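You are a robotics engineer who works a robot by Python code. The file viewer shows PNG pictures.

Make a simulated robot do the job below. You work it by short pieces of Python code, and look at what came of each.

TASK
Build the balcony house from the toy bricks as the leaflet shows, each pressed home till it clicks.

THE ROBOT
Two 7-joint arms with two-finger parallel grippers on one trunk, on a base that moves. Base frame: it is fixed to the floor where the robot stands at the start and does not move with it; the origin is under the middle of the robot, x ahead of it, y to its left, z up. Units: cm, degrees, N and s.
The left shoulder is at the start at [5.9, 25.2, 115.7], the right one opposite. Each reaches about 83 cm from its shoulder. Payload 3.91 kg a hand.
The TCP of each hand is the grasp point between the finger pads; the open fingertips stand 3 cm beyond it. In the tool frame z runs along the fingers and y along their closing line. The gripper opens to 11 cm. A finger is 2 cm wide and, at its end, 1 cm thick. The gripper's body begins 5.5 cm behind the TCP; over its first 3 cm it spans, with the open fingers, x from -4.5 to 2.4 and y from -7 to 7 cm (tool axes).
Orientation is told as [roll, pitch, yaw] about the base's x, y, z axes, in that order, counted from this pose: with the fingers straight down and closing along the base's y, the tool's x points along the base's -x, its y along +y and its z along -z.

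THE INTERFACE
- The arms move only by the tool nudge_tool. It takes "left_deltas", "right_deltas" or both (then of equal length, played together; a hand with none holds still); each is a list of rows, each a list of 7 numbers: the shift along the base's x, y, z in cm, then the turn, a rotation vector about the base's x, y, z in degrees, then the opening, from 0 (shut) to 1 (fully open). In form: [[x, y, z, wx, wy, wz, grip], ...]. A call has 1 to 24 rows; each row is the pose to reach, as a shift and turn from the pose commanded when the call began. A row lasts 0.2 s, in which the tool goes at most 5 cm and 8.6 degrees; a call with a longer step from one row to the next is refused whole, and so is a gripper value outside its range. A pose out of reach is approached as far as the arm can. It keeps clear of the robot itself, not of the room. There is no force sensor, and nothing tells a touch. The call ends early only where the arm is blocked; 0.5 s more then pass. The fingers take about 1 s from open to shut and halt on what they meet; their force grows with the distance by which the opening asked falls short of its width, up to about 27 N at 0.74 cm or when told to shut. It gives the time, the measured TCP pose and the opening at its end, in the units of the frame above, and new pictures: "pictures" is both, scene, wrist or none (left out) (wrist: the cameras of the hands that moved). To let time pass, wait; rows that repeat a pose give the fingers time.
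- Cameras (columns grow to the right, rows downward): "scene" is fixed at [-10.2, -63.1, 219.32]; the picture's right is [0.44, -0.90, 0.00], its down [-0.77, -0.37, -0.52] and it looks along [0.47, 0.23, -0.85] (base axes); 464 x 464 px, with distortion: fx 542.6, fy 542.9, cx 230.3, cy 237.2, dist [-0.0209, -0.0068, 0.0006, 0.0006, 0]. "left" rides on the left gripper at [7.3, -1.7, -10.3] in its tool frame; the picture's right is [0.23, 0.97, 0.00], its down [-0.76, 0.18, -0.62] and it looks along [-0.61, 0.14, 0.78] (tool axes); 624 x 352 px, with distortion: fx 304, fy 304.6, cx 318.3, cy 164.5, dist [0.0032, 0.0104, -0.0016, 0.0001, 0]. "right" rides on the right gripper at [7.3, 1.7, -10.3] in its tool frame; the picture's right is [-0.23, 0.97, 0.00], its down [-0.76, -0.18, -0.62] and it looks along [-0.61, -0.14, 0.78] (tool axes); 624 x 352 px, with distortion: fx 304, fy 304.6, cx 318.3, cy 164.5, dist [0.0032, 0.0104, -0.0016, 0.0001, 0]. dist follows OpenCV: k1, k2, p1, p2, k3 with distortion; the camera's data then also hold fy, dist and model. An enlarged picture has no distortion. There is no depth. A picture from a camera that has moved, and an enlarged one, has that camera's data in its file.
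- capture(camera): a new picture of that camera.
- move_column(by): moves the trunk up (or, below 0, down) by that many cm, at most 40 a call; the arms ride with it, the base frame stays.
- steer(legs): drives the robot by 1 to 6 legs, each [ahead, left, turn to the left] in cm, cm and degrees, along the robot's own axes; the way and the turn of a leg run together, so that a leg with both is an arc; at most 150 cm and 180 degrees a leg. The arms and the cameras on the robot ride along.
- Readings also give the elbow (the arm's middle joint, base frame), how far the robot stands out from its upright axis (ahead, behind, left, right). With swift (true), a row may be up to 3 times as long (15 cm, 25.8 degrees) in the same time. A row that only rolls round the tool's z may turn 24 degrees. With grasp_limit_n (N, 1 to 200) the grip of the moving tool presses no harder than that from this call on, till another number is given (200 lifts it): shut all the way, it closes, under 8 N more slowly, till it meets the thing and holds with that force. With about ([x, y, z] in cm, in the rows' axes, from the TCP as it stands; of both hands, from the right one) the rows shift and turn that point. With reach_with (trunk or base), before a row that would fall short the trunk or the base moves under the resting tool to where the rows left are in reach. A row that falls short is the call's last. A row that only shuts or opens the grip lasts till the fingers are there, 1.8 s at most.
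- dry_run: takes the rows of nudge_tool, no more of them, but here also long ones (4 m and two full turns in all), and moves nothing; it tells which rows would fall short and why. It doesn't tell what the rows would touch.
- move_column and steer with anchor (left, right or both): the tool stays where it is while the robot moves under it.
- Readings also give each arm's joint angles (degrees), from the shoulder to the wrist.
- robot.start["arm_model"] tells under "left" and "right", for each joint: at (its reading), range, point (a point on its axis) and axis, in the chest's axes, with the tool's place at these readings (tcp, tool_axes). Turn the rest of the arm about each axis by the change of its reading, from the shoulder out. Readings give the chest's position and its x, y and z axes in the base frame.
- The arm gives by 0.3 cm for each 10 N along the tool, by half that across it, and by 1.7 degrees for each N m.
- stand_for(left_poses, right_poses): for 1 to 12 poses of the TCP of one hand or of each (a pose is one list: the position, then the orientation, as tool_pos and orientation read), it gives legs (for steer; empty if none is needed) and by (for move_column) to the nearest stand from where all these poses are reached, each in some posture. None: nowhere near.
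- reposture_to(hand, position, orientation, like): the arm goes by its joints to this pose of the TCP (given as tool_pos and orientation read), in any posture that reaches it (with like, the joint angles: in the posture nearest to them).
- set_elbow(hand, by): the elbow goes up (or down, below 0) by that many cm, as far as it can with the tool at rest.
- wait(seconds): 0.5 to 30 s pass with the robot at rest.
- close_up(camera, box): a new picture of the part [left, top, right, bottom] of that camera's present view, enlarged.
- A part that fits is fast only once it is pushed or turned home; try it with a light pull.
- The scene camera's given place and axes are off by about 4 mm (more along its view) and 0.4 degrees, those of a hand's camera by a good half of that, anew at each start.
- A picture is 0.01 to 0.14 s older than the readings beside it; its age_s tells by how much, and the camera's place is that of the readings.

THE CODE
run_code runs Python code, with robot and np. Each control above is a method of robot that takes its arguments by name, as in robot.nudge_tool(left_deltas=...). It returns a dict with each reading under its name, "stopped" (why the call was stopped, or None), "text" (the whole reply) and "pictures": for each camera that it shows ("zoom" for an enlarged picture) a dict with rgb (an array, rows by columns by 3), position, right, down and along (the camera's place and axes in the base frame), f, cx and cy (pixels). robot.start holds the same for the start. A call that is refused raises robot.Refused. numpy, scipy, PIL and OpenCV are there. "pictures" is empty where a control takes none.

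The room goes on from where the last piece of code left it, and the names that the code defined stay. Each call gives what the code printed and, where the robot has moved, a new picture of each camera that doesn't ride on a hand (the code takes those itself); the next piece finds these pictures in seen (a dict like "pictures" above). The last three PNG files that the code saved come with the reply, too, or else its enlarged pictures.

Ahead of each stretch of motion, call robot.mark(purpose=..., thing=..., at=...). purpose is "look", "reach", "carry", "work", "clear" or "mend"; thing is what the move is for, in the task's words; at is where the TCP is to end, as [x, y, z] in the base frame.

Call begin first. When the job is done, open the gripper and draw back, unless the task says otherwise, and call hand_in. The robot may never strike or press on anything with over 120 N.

Request:
begin()

```text
The code runs in /workdir/runs/start0.
time: 0.0
left_tool_pos: [29.88, -0.23, 124.68]
left_orientation: [-0.1, -0.1, 0.2]
left_finger_gap: 11.02
left_joint angles: [143.7, 10.1, -67.7, 102.6, -54.6, 107.3, -76.1]
left_elbow: [34.54, 28.53, 132.84]
right_tool_pos: [27.72, -37.59, 116.82]
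right_orientation: [0.0, 0.0, 0.0]
right_finger_gap: 11.02
right_joint angles: [49.1, 119.5, 4.2, 130.7, 130.3, -93.6, 36.6]
right_elbow: [1.86, -53.94, 131.82]
trunk travel left (down, up): [-41.9, 9.6]
robot x, y, heading: [0.17, -0.07, 0.1]
stands out: [41.8, 28.3, 34.6, 62.2]
chest position: [4.09, -0.04, 116.5]
chest axes: [[0.9076, 0.0, -0.4199], [0.0, 1.0, 0.0], [0.4199, 0.0, 0.9076]]
at 0 s; pictures: scene
```

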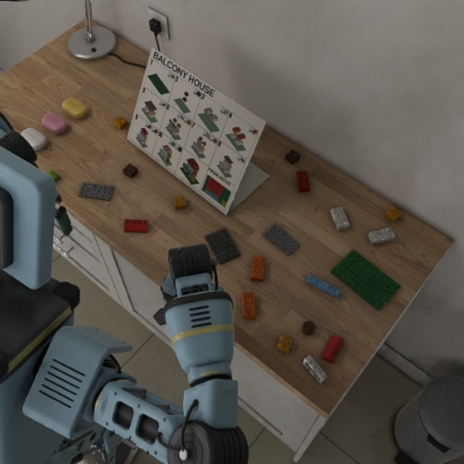

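```python
from PIL import Image
import cv2, os
print(robot.start.keys())
print(robot.start['text'])
print(robot.start['arm_model'])
def save(p,name,scale=1):
    im=Image.fromarray(np.asarray(p['rgb']).astype(np.uint8))
    if scale!=1: im=im.resize((int(im.width*scale),int(im.height*scale)),Image.LANCZOS)
    im.save(name)
r=robot.close_up(camera='scene',box=[115,45,285,215])
p=r['pictures']['zoom']; print({k:(v if k!='rgb' else v.shape) for k,v in p.items()})
save(p,'leaf.png')
l=robot.capture(camera='left'); print(l['text']); save(l['pictures']['left'],'l.png')
rr=robot.capture(camera='right'); save(rr['pictures']['right'],'r.png')
```

```text
dict_keys(['stopped', 'text', 'time', 'left_tool_pos', 'left_orientation', 'left_finger_gap', 'left_joint angles', 'left_elbow', 'right_tool_pos', 'right_orientation', 'right_finger_gap', 'right_joint angles', 'right_elbow', 'trunk travel left (down, up)', 'robot x, y, heading', 'stands out', 'chest position', 'chest axes', 'pictures', 'arm_model'])
time: 0.0
left_tool_pos: [29.88, -0.23, 124.68]
left_orientation: [-0.1, -0.1, 0.2]
left_finger_gap: 11.02
left_joint angles: [143.7, 10.1, -67.7, 102.6, -54.6, 107.3, -76.1]
left_elbow: [34.54, 28.53, 132.84]
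right_tool_pos: [27.72, -37.59, 116.82]
right_orientation: [0.0, 0.0, 0.0]
right_finger_gap: 11.02
right_joint angles: [49.1, 119.5, 4.2, 130.7, 130.3, -93.6, 36.6]
right_elbow: [1.86, -53.94, 131.82]
trunk travel left (down, up): [-41.9, 9.6]
robot x, y, heading: [0.17, -0.07, 0.1]
stands out: [41.8, 28.3, 34.6, 62.2]
chest position: [4.09, -0.04, 116.5]
chest axes: [[0.9076, 0.0, -0.4199], [0.0, 1.0, 0.0], [0.4199, 0.0, 0.9076]]
{'left': {'at': [143.75, 10.11, -67.67, 102.56, -54.59, 107.26, -76.14], 'range': [[-66.0, 170.0], [-23.0, 147.0], [-147.0, 147.0], [2.0, 144.0], [-164.0, 164.0], [-115.0, 115.0], [-172.0, 172.0]], 'point': [[2.0, 18.2, 0.0], [2.0, 25.2, 0.0], [7.81, 26.95, 7.93], [20.74, 28.31, 27.49], [19.05, 19.12, 31.76], [12.11, -0.25, 35.4], [14.43, -0.26, 30.42]], 'axis': [[0.0, -1.0, 0.0], [-0.8064, 0.0, 0.5913], [-0.5821, -0.1756, -0.7939], [0.7854, -0.374, -0.4932], [0.3319, 0.927, -0.1745], [0.8809, -0.2384, 0.4088], [-0.4207, 0.0012, 0.9072]], 'slides': [False, False, False, False, False, False, False], 'tcp': [20.11, -0.27, 18.17], 'tool_axes': [[-0.9072, -0.0012, -0.4207], [-0.0006, 1.0, -0.0016], [0.4207, -0.0012, -0.9072]]}, 'right': {'at': [49.15, 119.46, 4.19, 130.67, 130.29, -93.59, 36.59], 'range': [[-66.0, 170.0], [-23.0, 147.0], [-147.0, 147.0], [2.0, 144.0], [-164.0, 164.0], [-115.0, 115.0], [-172.0, 172.0]], 'point': [[2.0, -18.2, 0.0], [2.0, -25.2, 0.0], [-1.71, -33.89, 3.21], [-8.57, -54.07, 13.1], [-1.35, -50.13, 19.26], [13.29, -37.71, 27.49], [15.61, -37.71, 22.5]], 'axis': [[0.0, -1.0, 0.0], [-0.6541, 0.0, -0.7564], [-0.3721, -0.8707, 0.3217], [-0.7046, 0.4906, 0.5127], [0.7007, 0.5947, 0.394], [0.5408, -0.803, 0.2504], [0.4205, 0.0003, -0.9073]], 'slides': [False, False, False, False, False, False, False], 'tcp': [21.28, -37.7, 10.25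], 'tool_axes': [[-0.9073, 0.0002, -0.4205], [0.0, 1.0, 0.0003], [0.4205, 0.0003, -0.9073]]}}
{'position': array([-10.2 , -63.1 , 219.32]), 'right': array([ 0.4358, -0.9001,  0.    ]), 'down': array([-0.7687, -0.3722, -0.5202]), 'along': array([ 0.4682,  0.2267, -0.854 ]), 'f': 1474.0, 'cx': 314.8, 'cy': 524.2, 'age_s': 0.059, 'rgb': (464, 464, 3)}
taken
at 0 s; pictures: leaf.png, l.png, r.png
```

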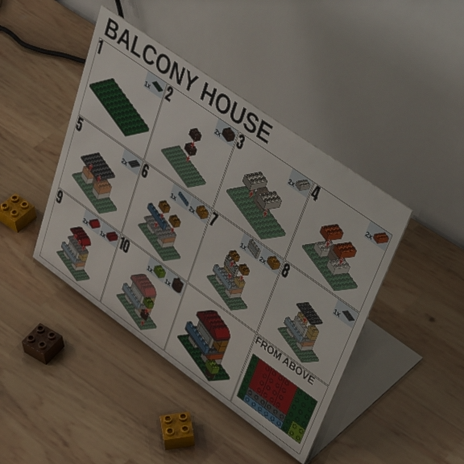

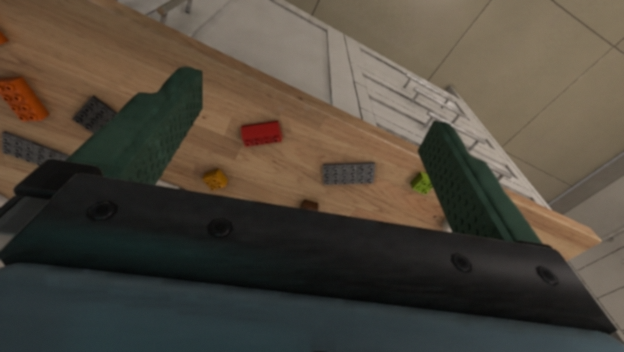

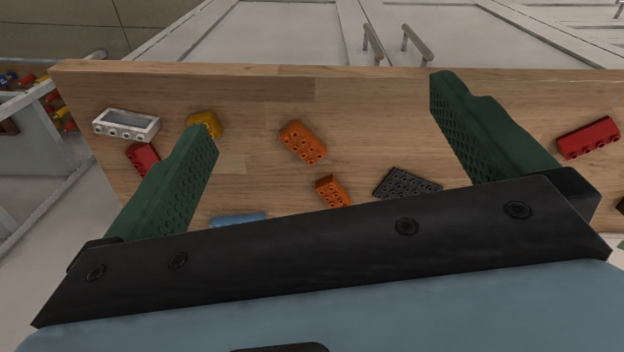

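```python
def zoom(cam,box):
    r=robot.close_up(camera=cam,box=[float(b) for b in box]); return r['pictures']['zoom']
def ray(p,u,v):
    d=np.array(p['along'])+np.array(p['right'])*(u-p['cx'])/p['f']+np.array(p['down'])*(v-p['cy'])/p['f']
    return d/np.linalg.norm(d)
def proj(p,X):
    X=np.atleast_2d(X)-np.array(p['position'])
    z=X@np.array(p['along'])
    return np.stack([X@np.array(p['right'])/z*p['f']+p['cx'],X@np.array(p['down'])/z*p['f']+p['cy']],-1)
def hit(p,u,v,z):
    d=ray(p,u,v); o=np.array(p['position']); return o+d*(z-o[2])/d[2]
# mosaic of scene at 6x
def mosaic(cam,box,tile=76,S=6):
    l,t,r_,b=box
    W=int((r_-l)*S);H=int((b-t)*S)
    ref=None
    out=np.zeros((H,W,3),np.float32); wt=np.zeros((H,W),np.float32)
    base=robot.start['pictures'][cam] if cam=='scene' else None
    f=base['f']*S; cx=(base['cx']-l)*S; cy=(base['cy']-t)*S
    for y in np.arange(t,b,tile-8):
        for x in np.arange(l,r_,tile-8):
            x0=min(x,464-tile);y0=min(y,464-tile)
            p=zoom(cam,[x0,y0,x0+tile,y0+tile])
            s=f/p['f']
            M=np.array([[s,0,cx-s*p['cx']],[0,s,cy-s*p['cy']]])
            w=np.zeros(p['rgb'].shape[:2],np.float32); w[4:-4,4:-4]=1
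            ww=cv2.warpAffine(w,M,(W,H))
            out+=cv2.warpAffine(p['rgb'].astype(np.float32),M,(W,H),flags=cv2.INTER_CUBIC)*ww[...,None]; wt+=ww
    out/=np.maximum(wt,1e-3)[...,None]
    q=dict(p); q.update(rgb=np.clip(out,0,255).astype(np.uint8),f=f,cx=cx,cy=cy)
    return q
print({k:(v if k!='rgb' else v.shape) for k,v in robot.start['pictures']['scene'].items()})
LF=mosaic('scene',[120,45,275,220])
save(LF,'leaf.png')
```

```text
{'position': array([-10.2 , -63.1 , 219.32]), 'right': array([ 0.4358, -0.9001,  0.    ]), 'down': array([-0.7687, -0.3722, -0.5202]), 'along': array([ 0.4682,  0.2267, -0.854 ]), 'f': 542.6, 'cx': 230.3, 'cy': 237.2, 'fy': 542.9, 'dist': array([-0.0209, -0.0068,  0.0006,  0.0006,  0.    ]), 'model': 'radial', 'age_s': 0.059, 'rgb': (464, 464, 3)}
at 0 s; pictures: leaf.png
```

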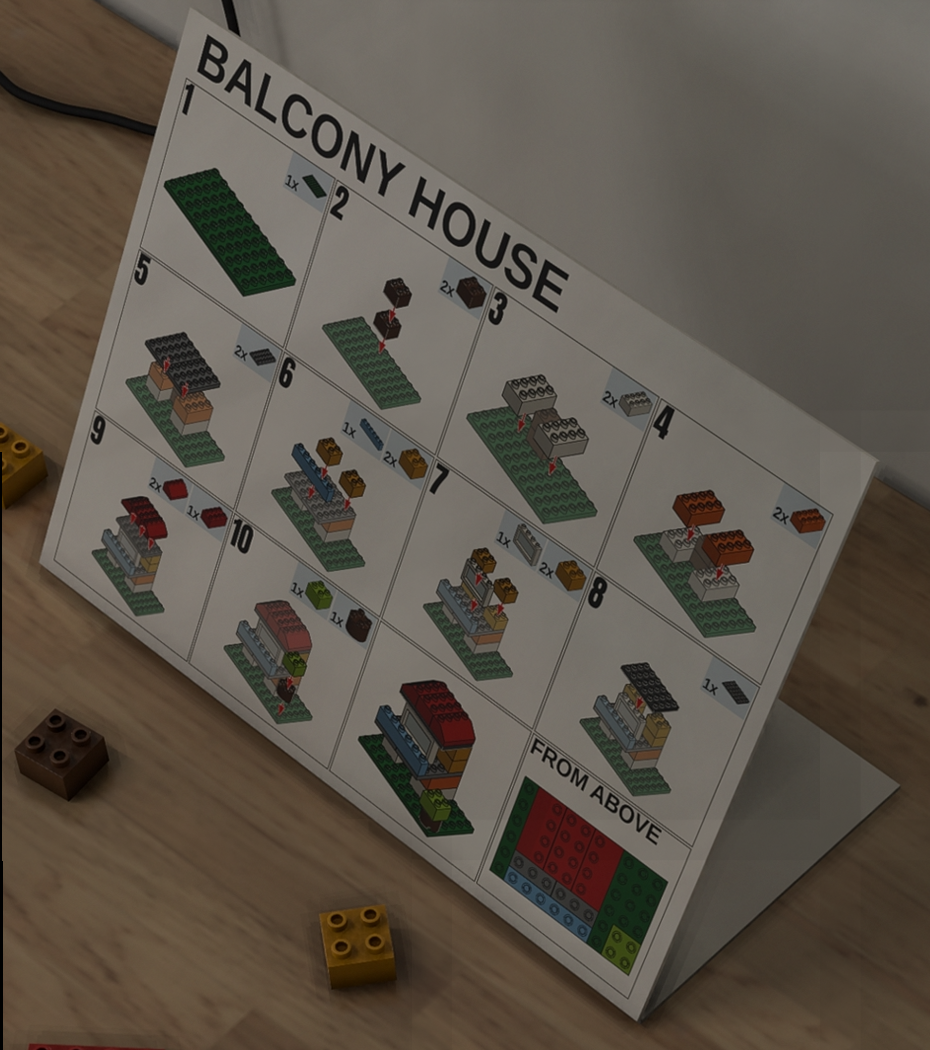

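```python
src=np.float32([[192,9],[879,462],[641,1021],[40,562]])
W,H=2400,1900
Hm=cv2.getPerspectiveTransform(src,np.float32([[0,0],[W,0],[W,H],[0,H]]))
rect=cv2.warpPerspective(LF['rgb'],Hm,(W,H),flags=cv2.INTER_CUBIC)
rect=np.clip(rect.astype(float)*1.8,0,255).astype(np.uint8)
Image.fromarray(rect).resize((1500,1188),Image.LANCZOS).save('rect.png')
Image.fromarray(rect[200:800,600:2400]).save('rect1.png')
Image.fromarray(rect[750:1350,0:1800]).save('rect2.png')
```

```text
at 0 s; pictures: rect.png, rect1.png, rect2.png
```

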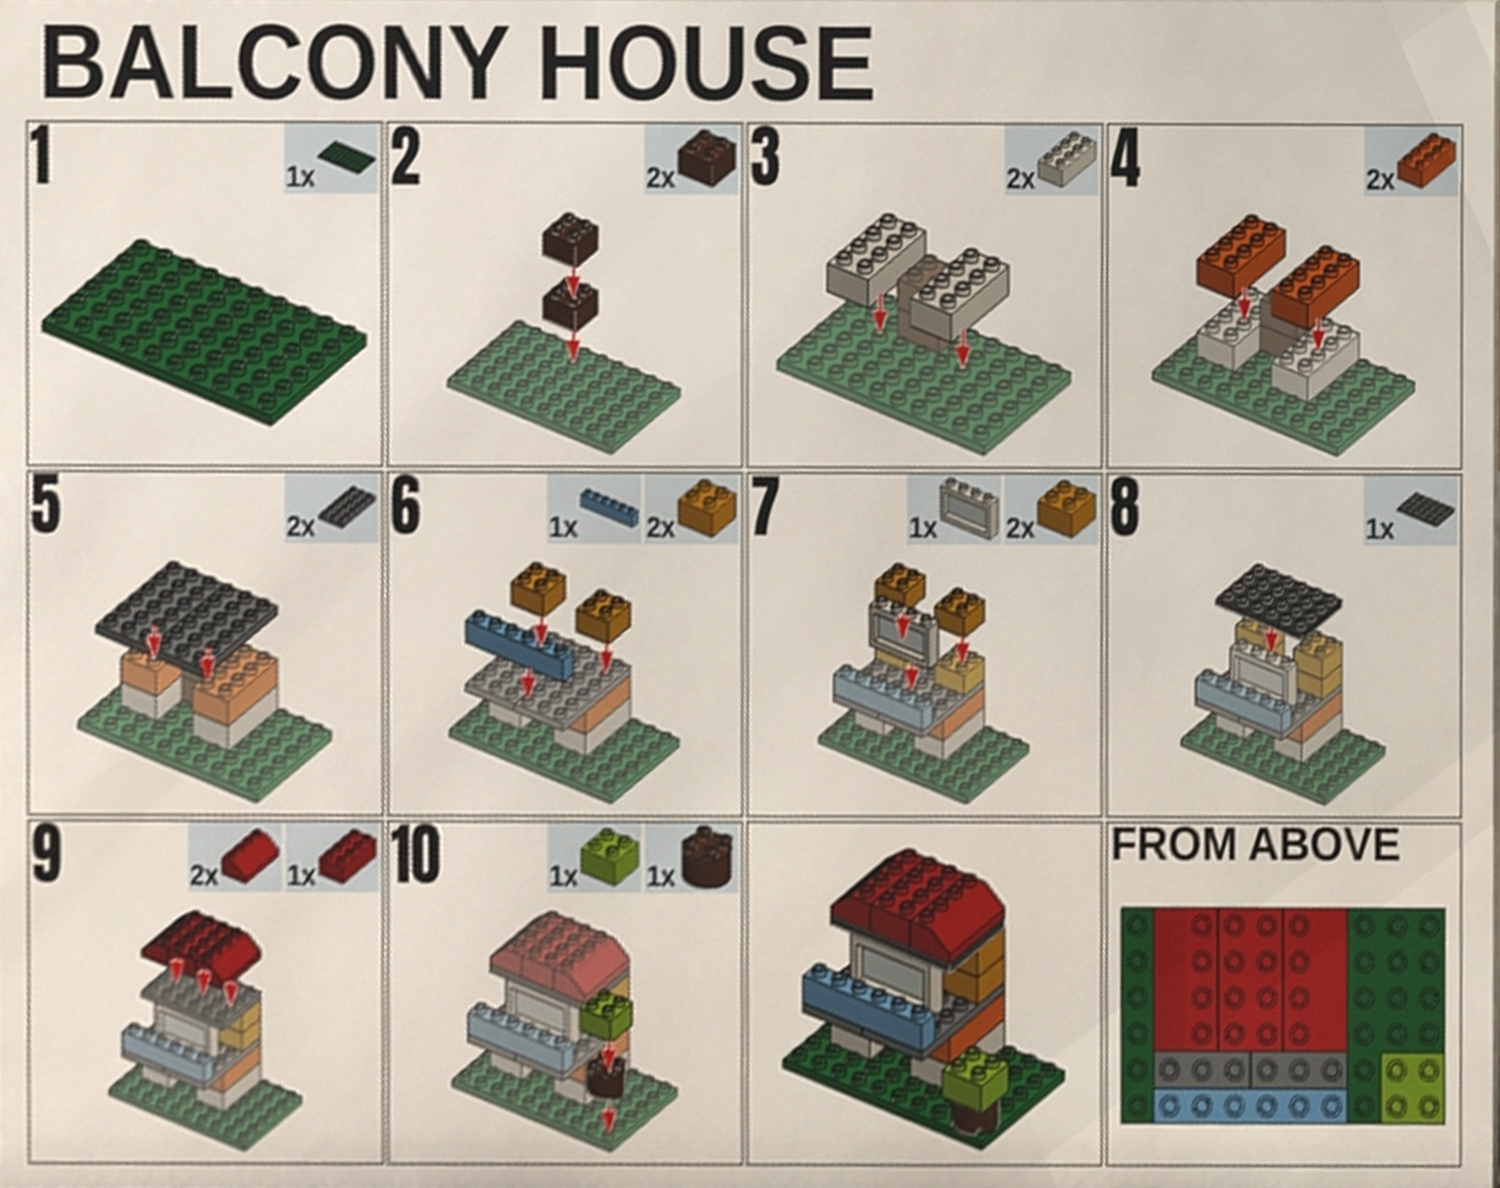

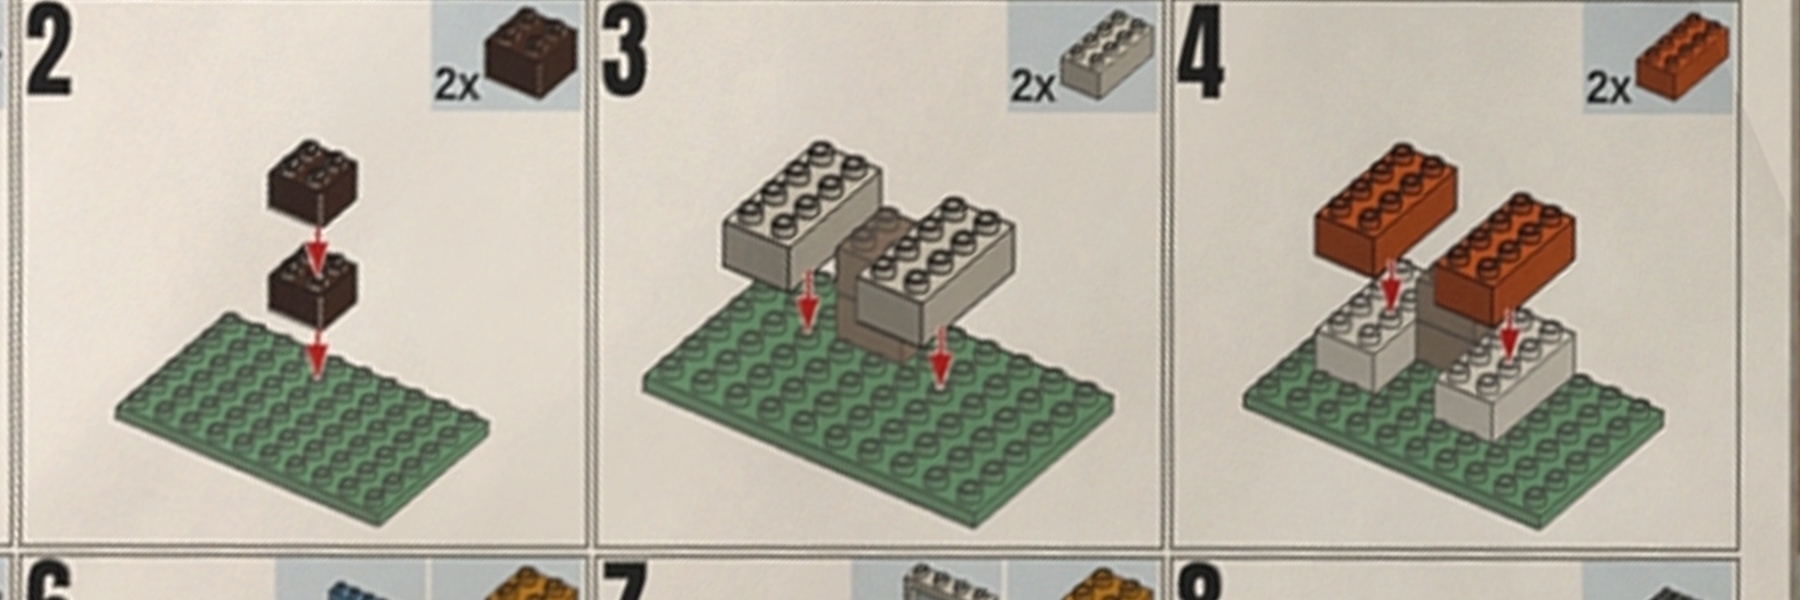

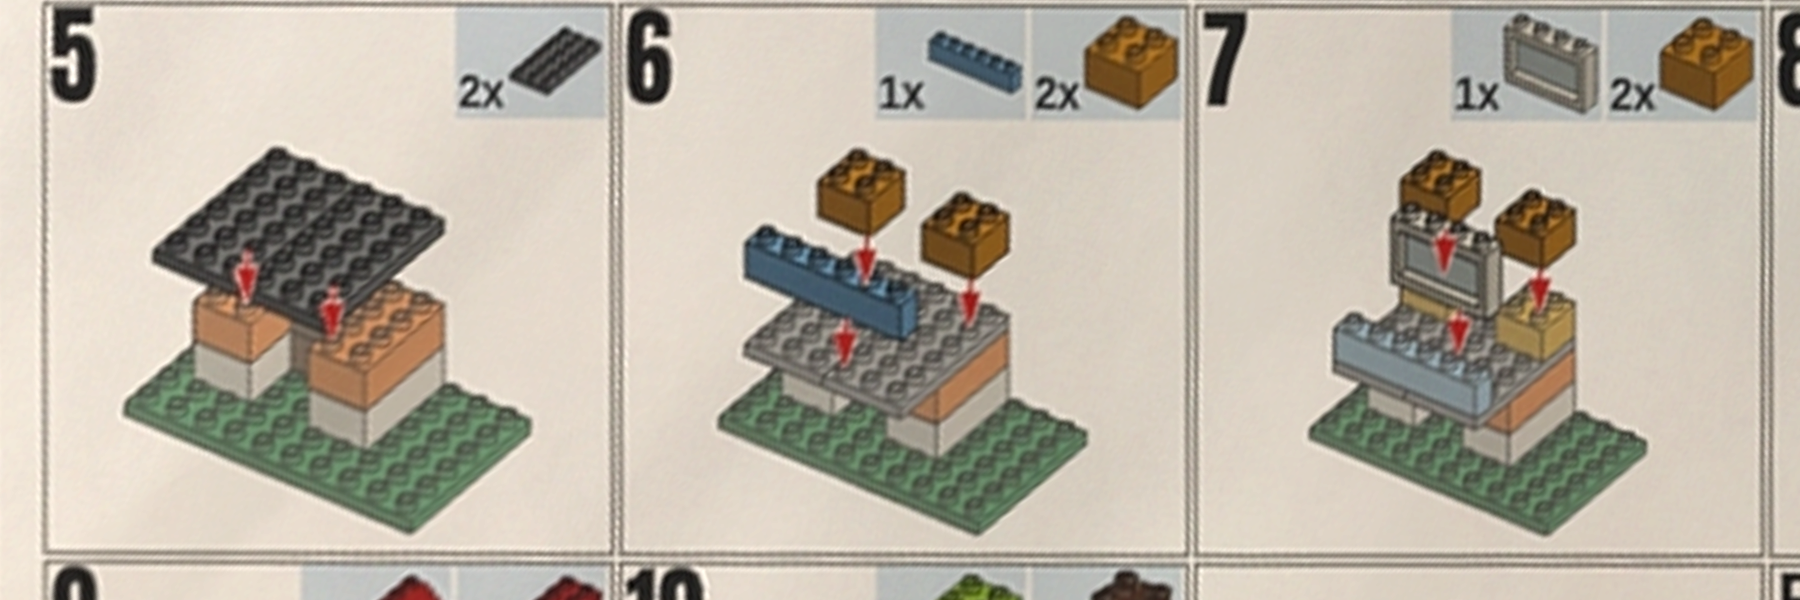

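```python
Image.fromarray(rect[750:1350,1150:2400]).resize((1875,900),Image.LANCZOS).save('rect1.png')
Image.fromarray(rect[1300:1900,0:1800]).save('rect2.png')
TR=mosaic('scene',[195,140,420,400])
q=dict(TR); q['rgb']=np.clip(TR['rgb']*1.5,0,255); save(q,'tr.png')
```

```text
at 0 s; pictures: rect1.png, rect2.png, tr.png
```

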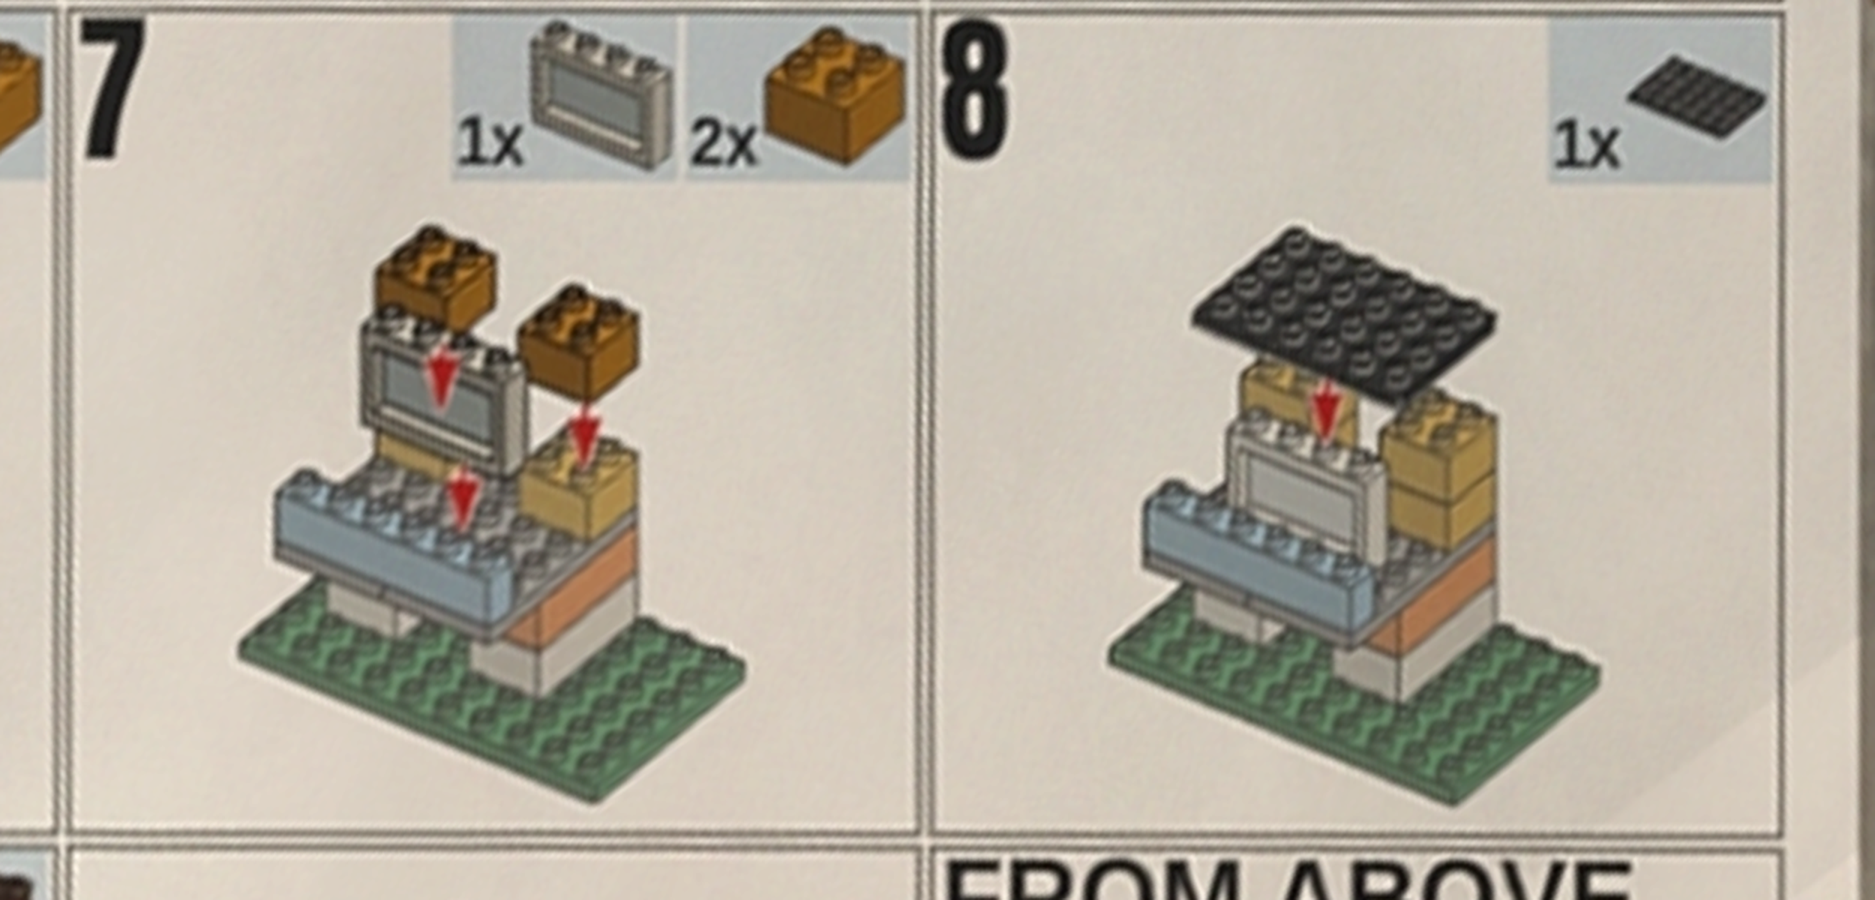

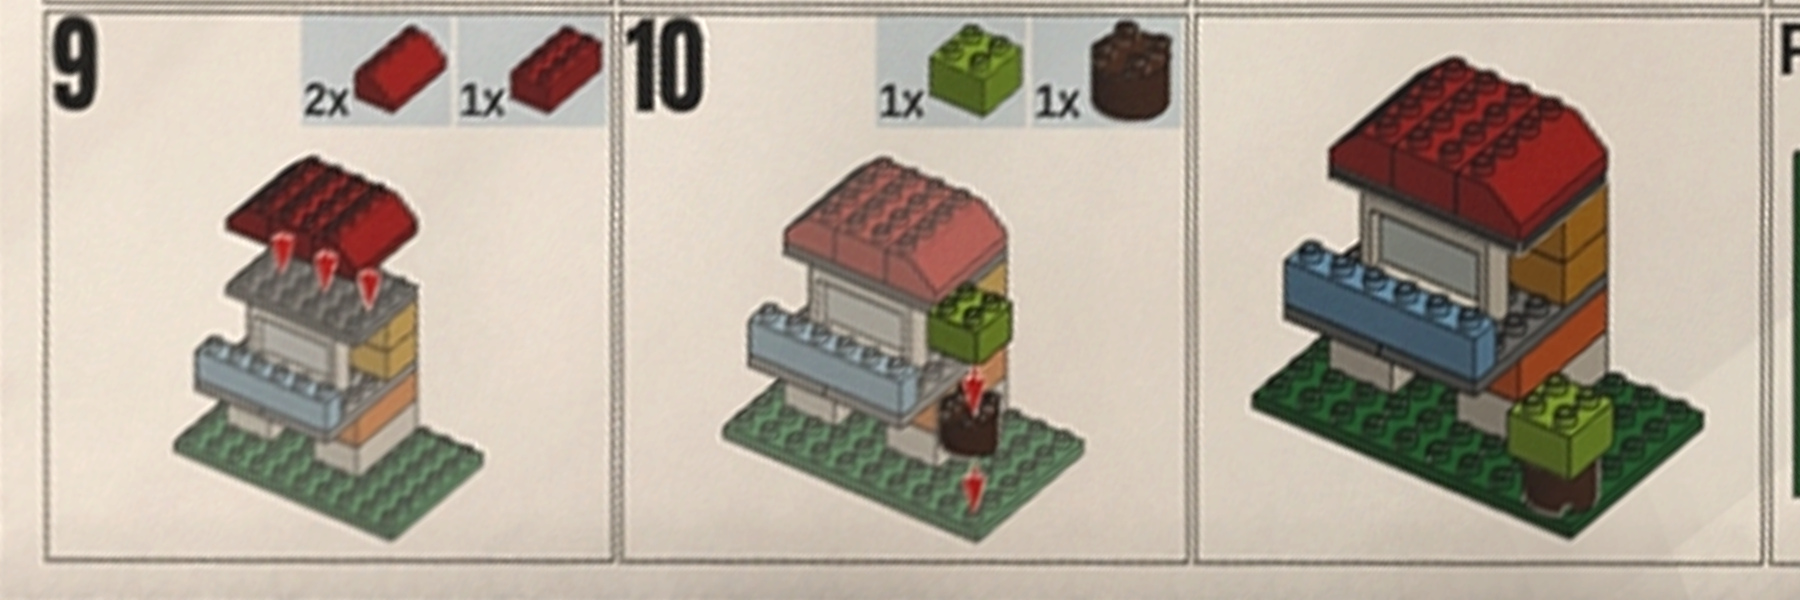

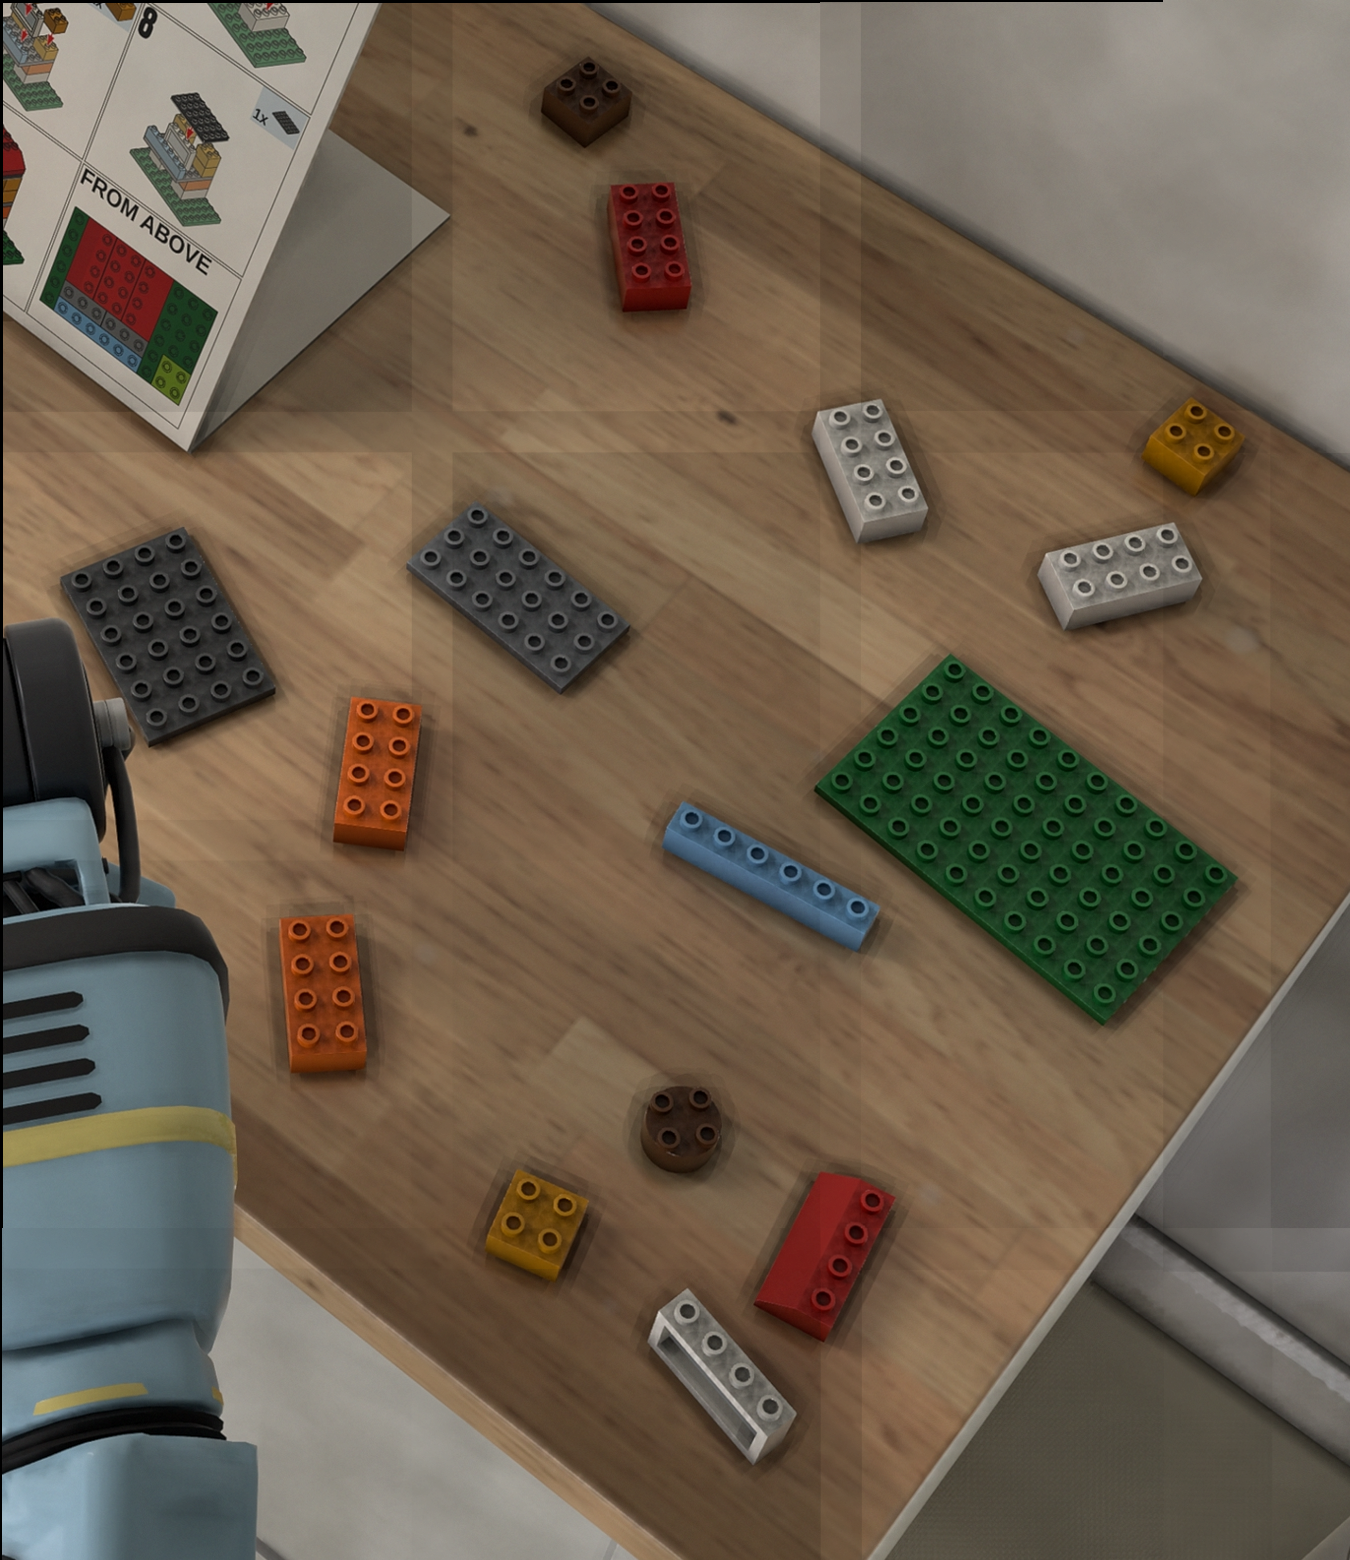

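```python
TL=mosaic('scene',[10,80,215,260])
q=dict(TL); q['rgb']=np.clip(TL['rgb']*1.5,0,255); save(q,'tl.png')
```

```text
at 0 s; pictures: tl.png
```

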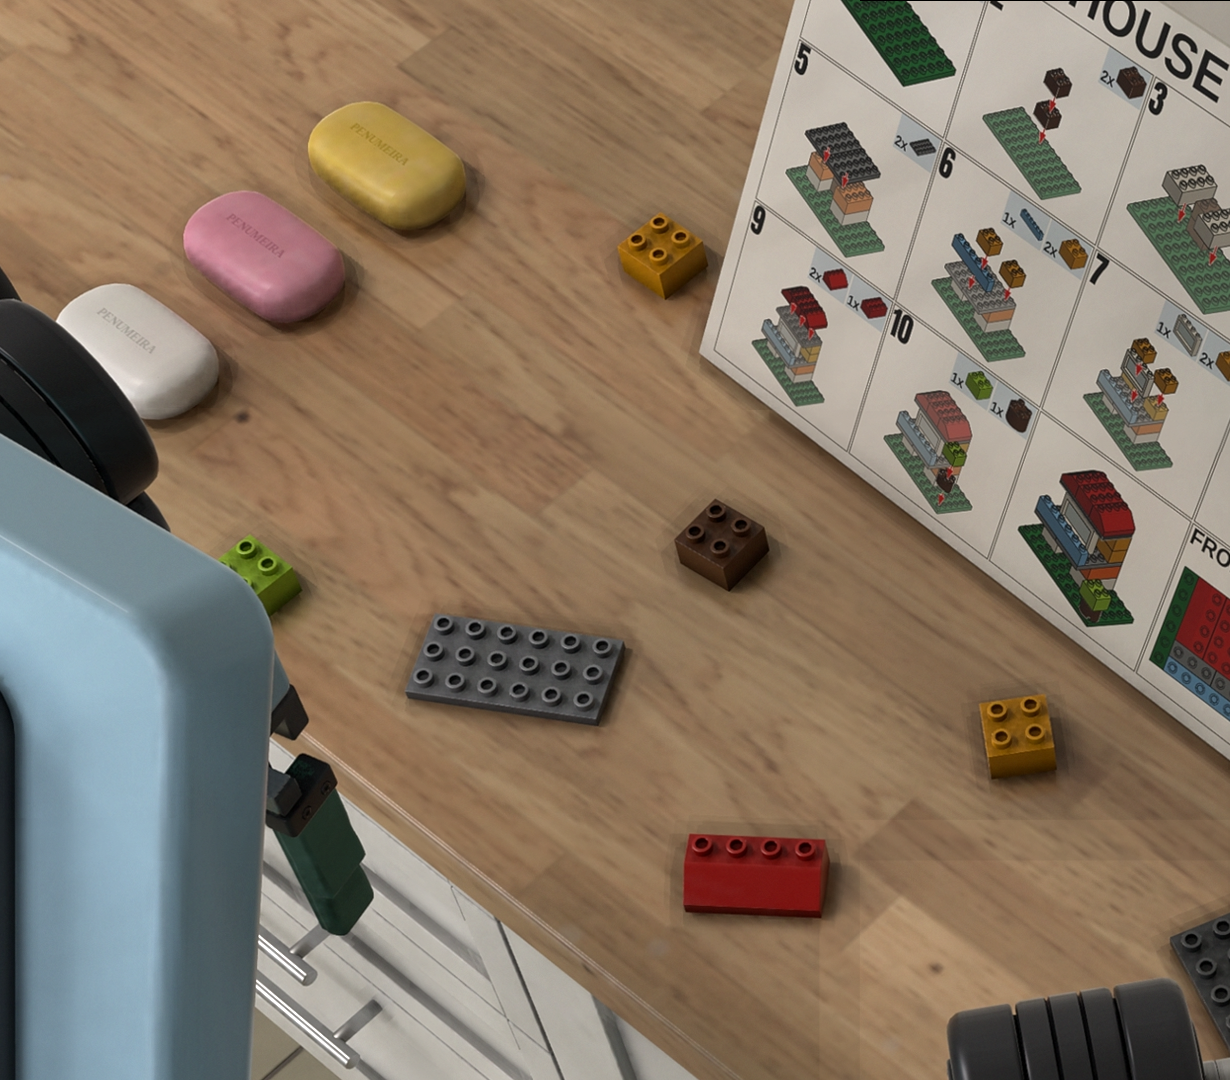

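```python
import pickle
pr=rr['pictures']['right']; pl=l['pictures']['left']
print({k:(v if k!='rgb' else v.shape) for k,v in pr.items()})
print({k:(v if k!='rgb' else v.shape) for k,v in pl.items()})
z1=zoom('right',[255,112,359,171]); print({k:(v if k!='rgb' else v.shape) for k,v in z1.items()})
z2=zoom('right',[75,95,179,154])
z3=zoom('left',[295,145,399,204])
z4=zoom('right',[520,105,624,164])
z5=zoom('left',[210,105,314,164])
z6=zoom('right',[355,150,459,209])
im=np.vstack([np.hstack([z1['rgb'],z2['rgb']]),np.hstack([z3['rgb'],z4['rgb']]),np.hstack([z5['rgb'],z6['rgb']])])
Image.fromarray(im).save('a.png'); print(im.shape)
z7=zoom('right',[275,112,335,172]); print(z7['rgb'].shape,z7['f'])
```

```text
{'position': array([ 20.46, -35.98, 127.19]), 'right': array([2.267e-01, 9.740e-01, 1.000e-04]), 'down': array([ 0.7603, -0.1771,  0.6249]), 'along': array([ 0.6087, -0.1416, -0.7806]), 'f': 304.0, 'cx': 318.3, 'cy': 164.5, 'fy': 304.6, 'dist': array([ 0.0032,  0.0104, -0.0016,  0.0001,  0.    ]), 'model': 'radial', 'age_s': 0.04, 'rgb': (352, 624, 3)}
{'position': array([ 22.66,  -2.1 , 134.89]), 'right': array([-0.2293,  0.9734, -0.0023]), 'down': array([0.7608, 0.1807, 0.6233]), 'along': array([ 0.6071,  0.1412, -0.782 ]), 'f': 304.0, 'cx': 318.3, 'cy': 164.5, 'fy': 304.6, 'dist': array([ 0.0032,  0.0104, -0.0016,  0.0001,  0.    ]), 'model': 'radial', 'age_s': 0.049, 'rgb': (352, 624, 3)}
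{'position': array([ 20.46, -35.98, 127.19]), 'right': array([2.267e-01, 9.740e-01, 1.000e-04]), 'down': array([ 0.7603, -0.1771,  0.6249]), 'along': array([ 0.6087, -0.1416, -0.7806]), 'f': 1810.6, 'cx': 379.3, 'cy': 311.4, 'age_s': 0.04, 'rgb': (350, 624, 3)}
(1050, 1248, 3)
(350, 624, 3) 1779.6
at 0 s; pictures: a.png
```

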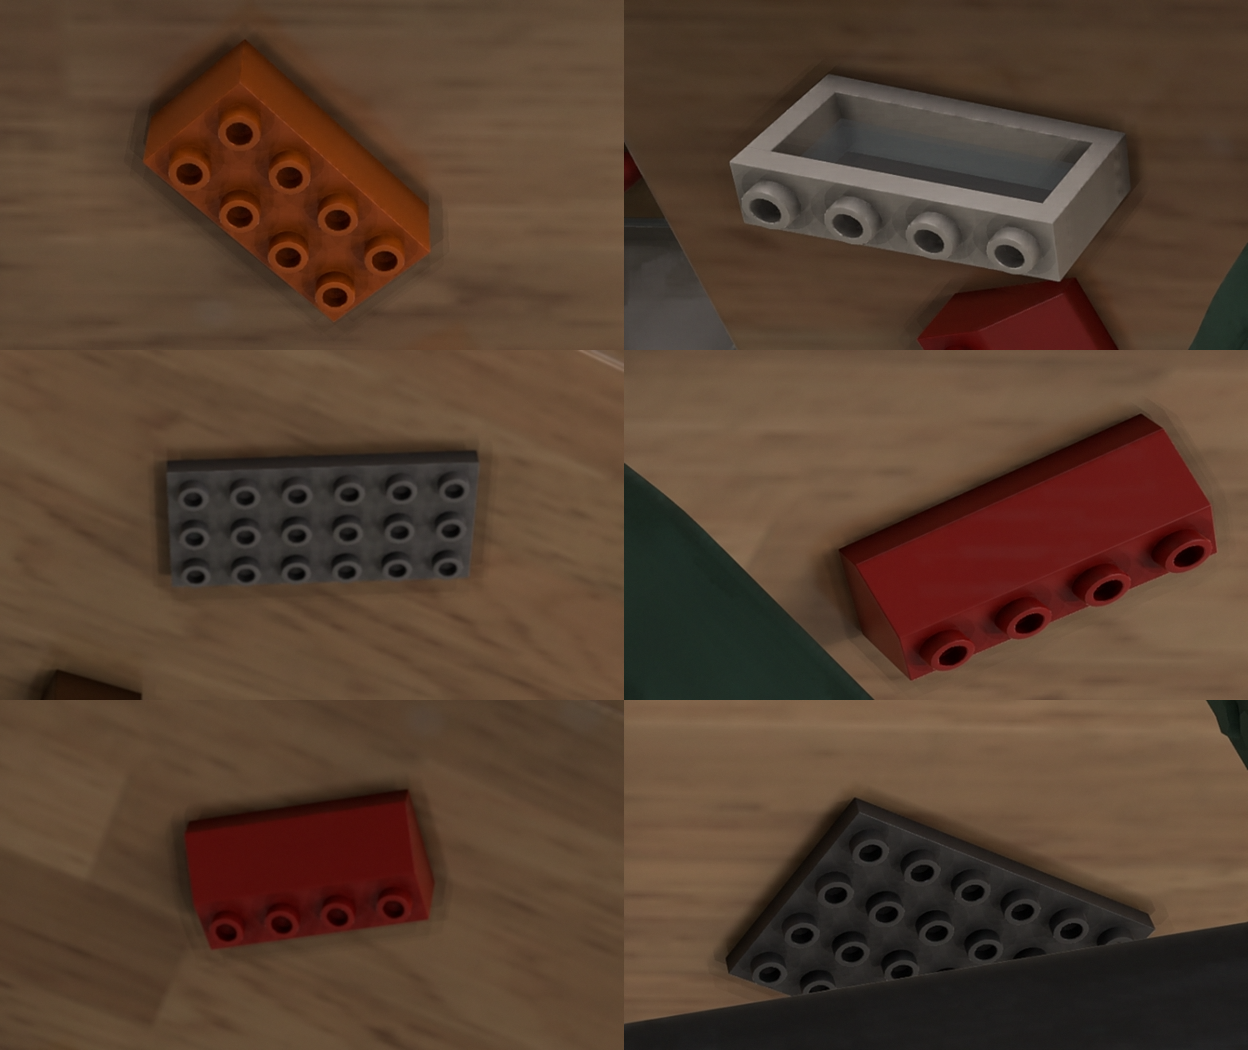

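```python
def tri(obs):
    A=np.zeros((3,3));b=np.zeros(3)
    for p,u,v in obs:
        d=ray(p,u,v);M=np.eye(3)-np.outer(d,d);A+=M;b+=M@np.array(p['position'])
    X=np.linalg.solve(A,b)
    return X,[round(float(np.linalg.norm(np.cross(X-p['position'],ray(p,u,v)))),2) for p,u,v in obs]
np.set_printoptions(precision=2,suppress=True,linewidth=150)
a=[(238,133),(189,174),(289,177),(239,215),(338,219),(288,257),(385,259),(335,297)]
b=[(308,1034),(347,1031),(305,999),(343,996),(302,964),(340,961),(299,930),(337,927)]
Xs=[]
for i,j in zip(a,b):
    X,e=tri([(z1,*i),(TR,*j)]); print(X,e); Xs.append(X)
print(np.linalg.norm(Xs[6]-Xs[0])/3,np.linalg.norm(Xs[7]-Xs[1])/3)
print('slope')
for (i,j,k) in zip([(951-624,654-350),(1026-624,622-350),(1106-624,588-350),(1186-624,554-350)],[(226,932-700),(282,924-700),(338,916-700),(393,909-700)],[(805,848),(771,847),(736,846),(702,844)]):
    print(tri([(z4,*i),(z5,*j)]),tri([(z4,*i),(TL,*k)]))
print('window')
for i,j in zip([(767-624,209),(847-624,226),(928-624,241),(1009-624,256)],[(770,1407),(742,1374),(714,1342),(687,1311)]):
    print(tri([(z2,*i),(TR,*j)]))
print('plate')
for i,j in zip([(193,497-350),(454,490-350),(195,576-350),(447,568-350)],[(583,700),(423,677),(602,646),(443,623)]):
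    print(tri([(z3,*i),(TL,*j)]))
```

```text
[ 39.6  -43.36  96.06] [0.06, 0.06]
[ 40.52 -44.7   95.79] [0.07, 0.07]
[ 40.94 -42.61  96.04] [0.1, 0.1]
[ 41.81 -43.94  95.82] [0.12, 0.12]
[ 42.3  -41.86  95.99] [0.14, 0.14]
[ 43.17 -43.19  95.8 ] [0.15, 0.15]
[ 43.65 -41.11  95.9 ] [0.18, 0.18]
[ 44.53 -42.45  95.77] [0.18, 0.18]
1.5443476884397056 1.5308580069411335
slope
(array([53.71, -7.06, 93.08]), [0.07, 0.07]) (array([53.88, -6.12, 92.6 ]), [0.64, 0.64])
(array([53.13, -5.56, 93.02]), [0.08, 0.08]) (array([53.33, -4.58, 92.47]), [0.64, 0.64])
(array([52.49, -4.06, 93.02]), [0.07, 0.07]) (array([52.75, -3.  , 92.36]), [0.62, 0.62])
(array([51.89, -2.6 , 93.02]), [0.05, 0.05]) (array([52.25, -1.39, 92.19]), [0.6, 0.6])
window
(array([ 33.41, -65.81,  96.34]), [0.13, 0.13])
(array([ 34.08, -64.38,  96.48]), [0.12, 0.12])
(array([ 34.75, -62.95,  96.56]), [0.1, 0.1])
(array([ 35.44, -61.55,  96.58]), [0.1, 0.1])
plate
(array([54.99,  7.01, 94.5 ]), [0.16, 0.16])
(array([52.46, 14.05, 95.22]), [0.19, 0.19])
(array([58.05,  7.88, 94.45]), [0.21, 0.21])
(array([55.58, 15.02, 94.99]), [0.27, 0.27])
at 0 s; pictures: none, as the robot has not moved
```

```python
from scipy.optimize import least_squares
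from scipy.spatial.transform import Rotation as Rot
def gridfit(p,uv,ij,pitch=1.6):
    uv=np.array(uv,float);ij=np.array(ij,float)*pitch
    best=None
    X0=hit(p,*uv[0],93)
    for a0 in range(0,360,90):
      for s in (1,-1):
        def f(x):
            c,sn=np.cos(x[3]),np.sin(x[3])
            P=np.c_[x[0]+c*ij[:,0]-sn*s*ij[:,1],x[1]+sn*ij[:,0]+c*s*ij[:,1],np.full(len(ij),x[2])]
            return (proj(p,P)-uv).ravel()
        r=least_squares(f,[*X0,np.radians(a0)])
        if best is None or r.cost<best.cost: best=r
    return best.x[:3],round(np.degrees(best.x[3]),1),round(float(np.sqrt(2*best.cost/len(uv))),2)
g=[(0,0),(0,1),(1,0),(1,1),(2,0),(2,1),(3,0),(3,1)]
print('orange R',gridfit(z1,a,g)); print('orange S',gridfit(TR,b,g))
g4=[(0,0),(1,0),(2,0),(3,0)]
print('slope R',gridfit(z4,[(951-624,654-350),(1026-624,622-350),(1106-624,588-350),(1186-624,554-350)],g4))
print('slope L',gridfit(z5,[(226,932-700),(282,924-700),(338,916-700),(393,909-700)],g4))
print('slope S',gridfit(TL,[(805,848),(771,847),(736,846),(702,844)],g4))
print('win R',gridfit(z2,[(767-624,209),(847-624,226),(928-624,241),(1009-624,256)],g4))
print('win S',gridfit(TR,[(770,1407),(742,1374),(714,1342),(687,1311)],g4))
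gp=[(0,0),(5,0),(0,2),(5,2)]
print('plate L',gridfit(z3,[(193,497-350),(454,490-350),(195,576-350),(447,568-350)],gp))
print('plate S',gridfit(TL,[(583,700),(423,677),(602,646),(443,623)],gp))
print('base S',gridfit(TR,[(841,781),(1105,993),(954,669),(1215,874)],[(0,0),(9,0),(0,5),(9,5)]))
```

```text
orange R (array([ 41.2 , -44.02,  93.35]), np.float64(29.7), 0.6)
orange S (array([ 40.7 , -42.94,  93.54]), np.float64(29.7), 0.46)
slope R (array([53.81, -7.04, 93.07]), np.float64(113.4), 0.63)
slope L (array([53.44, -7.  , 93.33]), np.float64(112.6), 0.54)
slope S (array([53.28, -5.81, 92.98]), np.float64(113.3), 0.35)
win R (array([ 34.15, -67.21,  94.95]), np.float64(62.7), 0.9)
win S (array([ 33.54, -65.83,  95.62]), np.float64(63.2), 0.37)
plate L (array([56.74,  7.44, 92.11]), np.float64(105.5), 0.58)
plate S (array([56.31,  8.37, 92.32]), np.float64(106.0), 0.62)
base S (array([ 62.52, -58.76,  91.97]), np.float64(250.8), 0.81)
at 0 s; pictures: none, as the robot has not moved
```

```python
PITCH=1.6; BH=1.92; PH=0.64; SH=0.45; ZT=91.0
# name: nx (long), ny, height, kind
SPEC={'base':(10,6,PH,'b'),'brownA':(2,2,BH,'b'),'brownB':(2,2,BH,'b'),'whiteA':(4,2,BH,'b'),'whiteB':(4,2,BH,'b'),
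'orangeA':(4,2,BH,'b'),'orangeB':(4,2,BH,'b'),'greyA':(6,3,PH,'b'),'greyB':(6,3,PH,'b'),'blue':(6,1,BH,'b'),
'yellowA':(2,2,BH,'b'),'yellowB':(2,2,BH,'b'),'yellowC':(2,2,BH,'b'),'yellowD':(2,2,BH,'b'),'window':(4,1,2*BH,'b'),
'dark':(6,4,PH,'b'),'slopeA':(4,2,BH,'s'),'slopeB':(4,2,BH,'s'),'red':(4,2,BH,'b'),'round':(2,2,BH,'r'),'lime':(2,2,BH,'b')}
def studs(n):
    nx,ny,h,k=SPEC[n]
    return np.array([[(i-(nx-1)/2)*PITCH,(j-(ny-1)/2)*PITCH,h+SH] for i in range(nx) for j in range(ny) if not(k=='s' and j==0)])
# picks: picture, [(u,v,i,j)]  (right handed: j to the left of i seen from above is found by trying both)
PK={'base':(TR,[(841,781,0,0),(1105,993,9,0),(954,669,0,5),(1215,874,9,5)]),
'brownA':(TR,[(589,103,0,0),(611,86,1,0),(566,85,0,1),(589,68,1,1)]),
'red':(TR,[(674,269,0,0),(661,190,3,0),(641,271,0,1),(629,191,3,1)]),
'whiteA':(TR,[(908,494,0,0),(872,411,3,0),(875,501,0,1),(840,417,3,1)]),
'whiteB':(TR,[(1084,588,0,0),(1182,564,3,0),(1070,559,0,1),(1167,535,3,1)]),
'yellowA':(TR,[(1203,451,0,0),(1224,432,1,0),(1175,432,0,1),(1195,412,1,1)]),
'dark':(TR,[(255,676,0,0),(175,541,5,0),(156,717,0,3),(81,580,5,3)]),
'greyA':(TR,[(430,558,0,0),(561,664,5,0),(477,516,0,2),(607,620,5,2)]),
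'orangeA':(TR,[(390,810,0,0),(403,715,3,0),(354,805,0,1),(367,710,3,1)]),
'orangeB':(TR,[(347,1031,0,0),(337,927,3,0),(308,1034,0,1),(299,930,3,1)]),
'blue':(TR,[(691,819,0,0),(857,908,5,0)]),
'round':(TR,[(707,1134,0,0),(700,1098,1,0),(669,1137,0,1),(662,1101,1,1)]),
'yellowB':(TR,[(549,1239,0,0),(564,1205,1,0),(513,1223,0,1),(528,1190,1,1)]),
'slopeA':(TR,[(872,1200,0,1),(823,1299,3,1)]),
'window':(TR,[(687,1311,0,0),(770,1407,3,0)]),
'yellowC':(TL,[(658,255,0,0),(680,236,1,0),(637,240,0,1),(659,222,1,1)]),
'brownB':(TL,[(720,547,0,0),(740,525,1,0),(695,532,0,1),(716,511,1,1)]),
'yellowD':(TL,[(1035,733,0,0),(1030,706,1,0),(1001,737,0,1),(996,710,1,1)]),
'lime':(TL,[(246,548,1,1),(267,564,1,0)]),
'greyB':(TL,[(423,677,0,0),(583,700,5,0),(443,623,0,2),(602,646,5,2)]),
'slopeB':(TL,[(702,844,0,1),(805,848,3,1)])}
def T(p,R=None):
    M=np.eye(4);M[:3,3]=p
    if R is not None:M[:3,:3]=R
    return M
def Rz(a): return Rot.from_euler('z',a,degrees=True).as_matrix()
def ap(M,P): return np.atleast_2d(P)@M[:3,:3].T+M[:3,3]
def yawof(M): return float(np.degrees(np.arctan2(M[1,0],M[0,0])))
POSE0={}
for n,(p,pk) in PK.items():
    nx,ny,h,k=SPEC[n]; pk=np.array(pk,float)
    L=np.c_[(pk[:,2]-(nx-1)/2)*PITCH,(pk[:,3]-(ny-1)/2)*PITCH,np.full(len(pk),h+SH)]
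    X0=hit(p,*pk[0,:2],93)
    rs=[least_squares(lambda x:(proj(p,ap(T([x[0],x[1],ZT],Rz(x[2])),L))-pk[:,:2]).ravel(),[X0[0],X0[1],a0]) for a0 in (0,120,-120)]
    r=min(rs,key=lambda r:r.cost); POSE0[n]=T([r.x[0],r.x[1],ZT],Rz(r.x[2]))
    print(n,r.x[:2],round(yawof(POSE0[n]),1),round(np.sqrt(2*r.cost/len(pk)),2))
print('leaflet',hit(TR,190,450,ZT),hit(TL,700,352,ZT),hit(TR,450,215,ZT))
print('front edge',hit(TR,240,1205,ZT),hit(TR,680,1558,ZT),hit(TL,280,730,ZT))
print('right edge',hit(TR,870,1555,ZT),hit(TR,1348,895,ZT))
print('back edge',hit(TR,590,8,ZT),hit(TR,1348,472,ZT))
```

```text
base [ 63.86 -66.87] -109.2 0.83
brownA [ 93.25 -33.93] -21.9 0.42
red [ 86.19 -40.11] 29.1 0.46
whiteA [ 78.48 -54.28] 39.7 0.33
whiteB [ 78.01 -66.58] -48.6 0.19
yellowA [ 86.35 -67.5 ] -19.0 0.62
dark [ 56.53 -28.5 ] 52.1 1.08
greyA [ 65.38 -42.07] -108.7 0.32
orangeA [ 53.88 -40.2 ] 17.4 0.37
orangeB [ 43.25 -42.42] 29.7 0.5
blue [ 56.68 -57.57] -96.4 0.09
round [ 44.14 -58.41] 31.3 0.4
yellowB [ 37.67 -54.63] 0.6 0.56
slopeA [ 41.8  -65.61] 175.9 0.08
window [ 34.73 -63.7 ] -116.8 0.13
yellowC [82.53 20.25] -13.7 0.61
brownB [67.37  7.41] -8.4 0.53
yellowD [ 63.58 -11.3 ] 35.9 0.6
lime [55.33 27.  ] -14.1 0.43
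greyB [56.86 12.79] -74.0 0.64
slopeB [51.41 -4.1 ] -66.8 0.25
leaflet [ 66.35 -24.89  91.  ] [78.42 15.66 91.  ] [ 84.53 -30.35  91.  ]
front edge [ 33.57 -43.2   91.  ] [ 28.01 -64.9   91.  ] [49.13 21.27 91.  ]
right edge [ 31.36 -71.54  91.  ] [ 67.41 -80.57  91.  ]
back edge [100.03 -31.46  91.  ] [ 89.01 -74.57  91.  ]
at 0 s; pictures: none, as the robot has not moved
```

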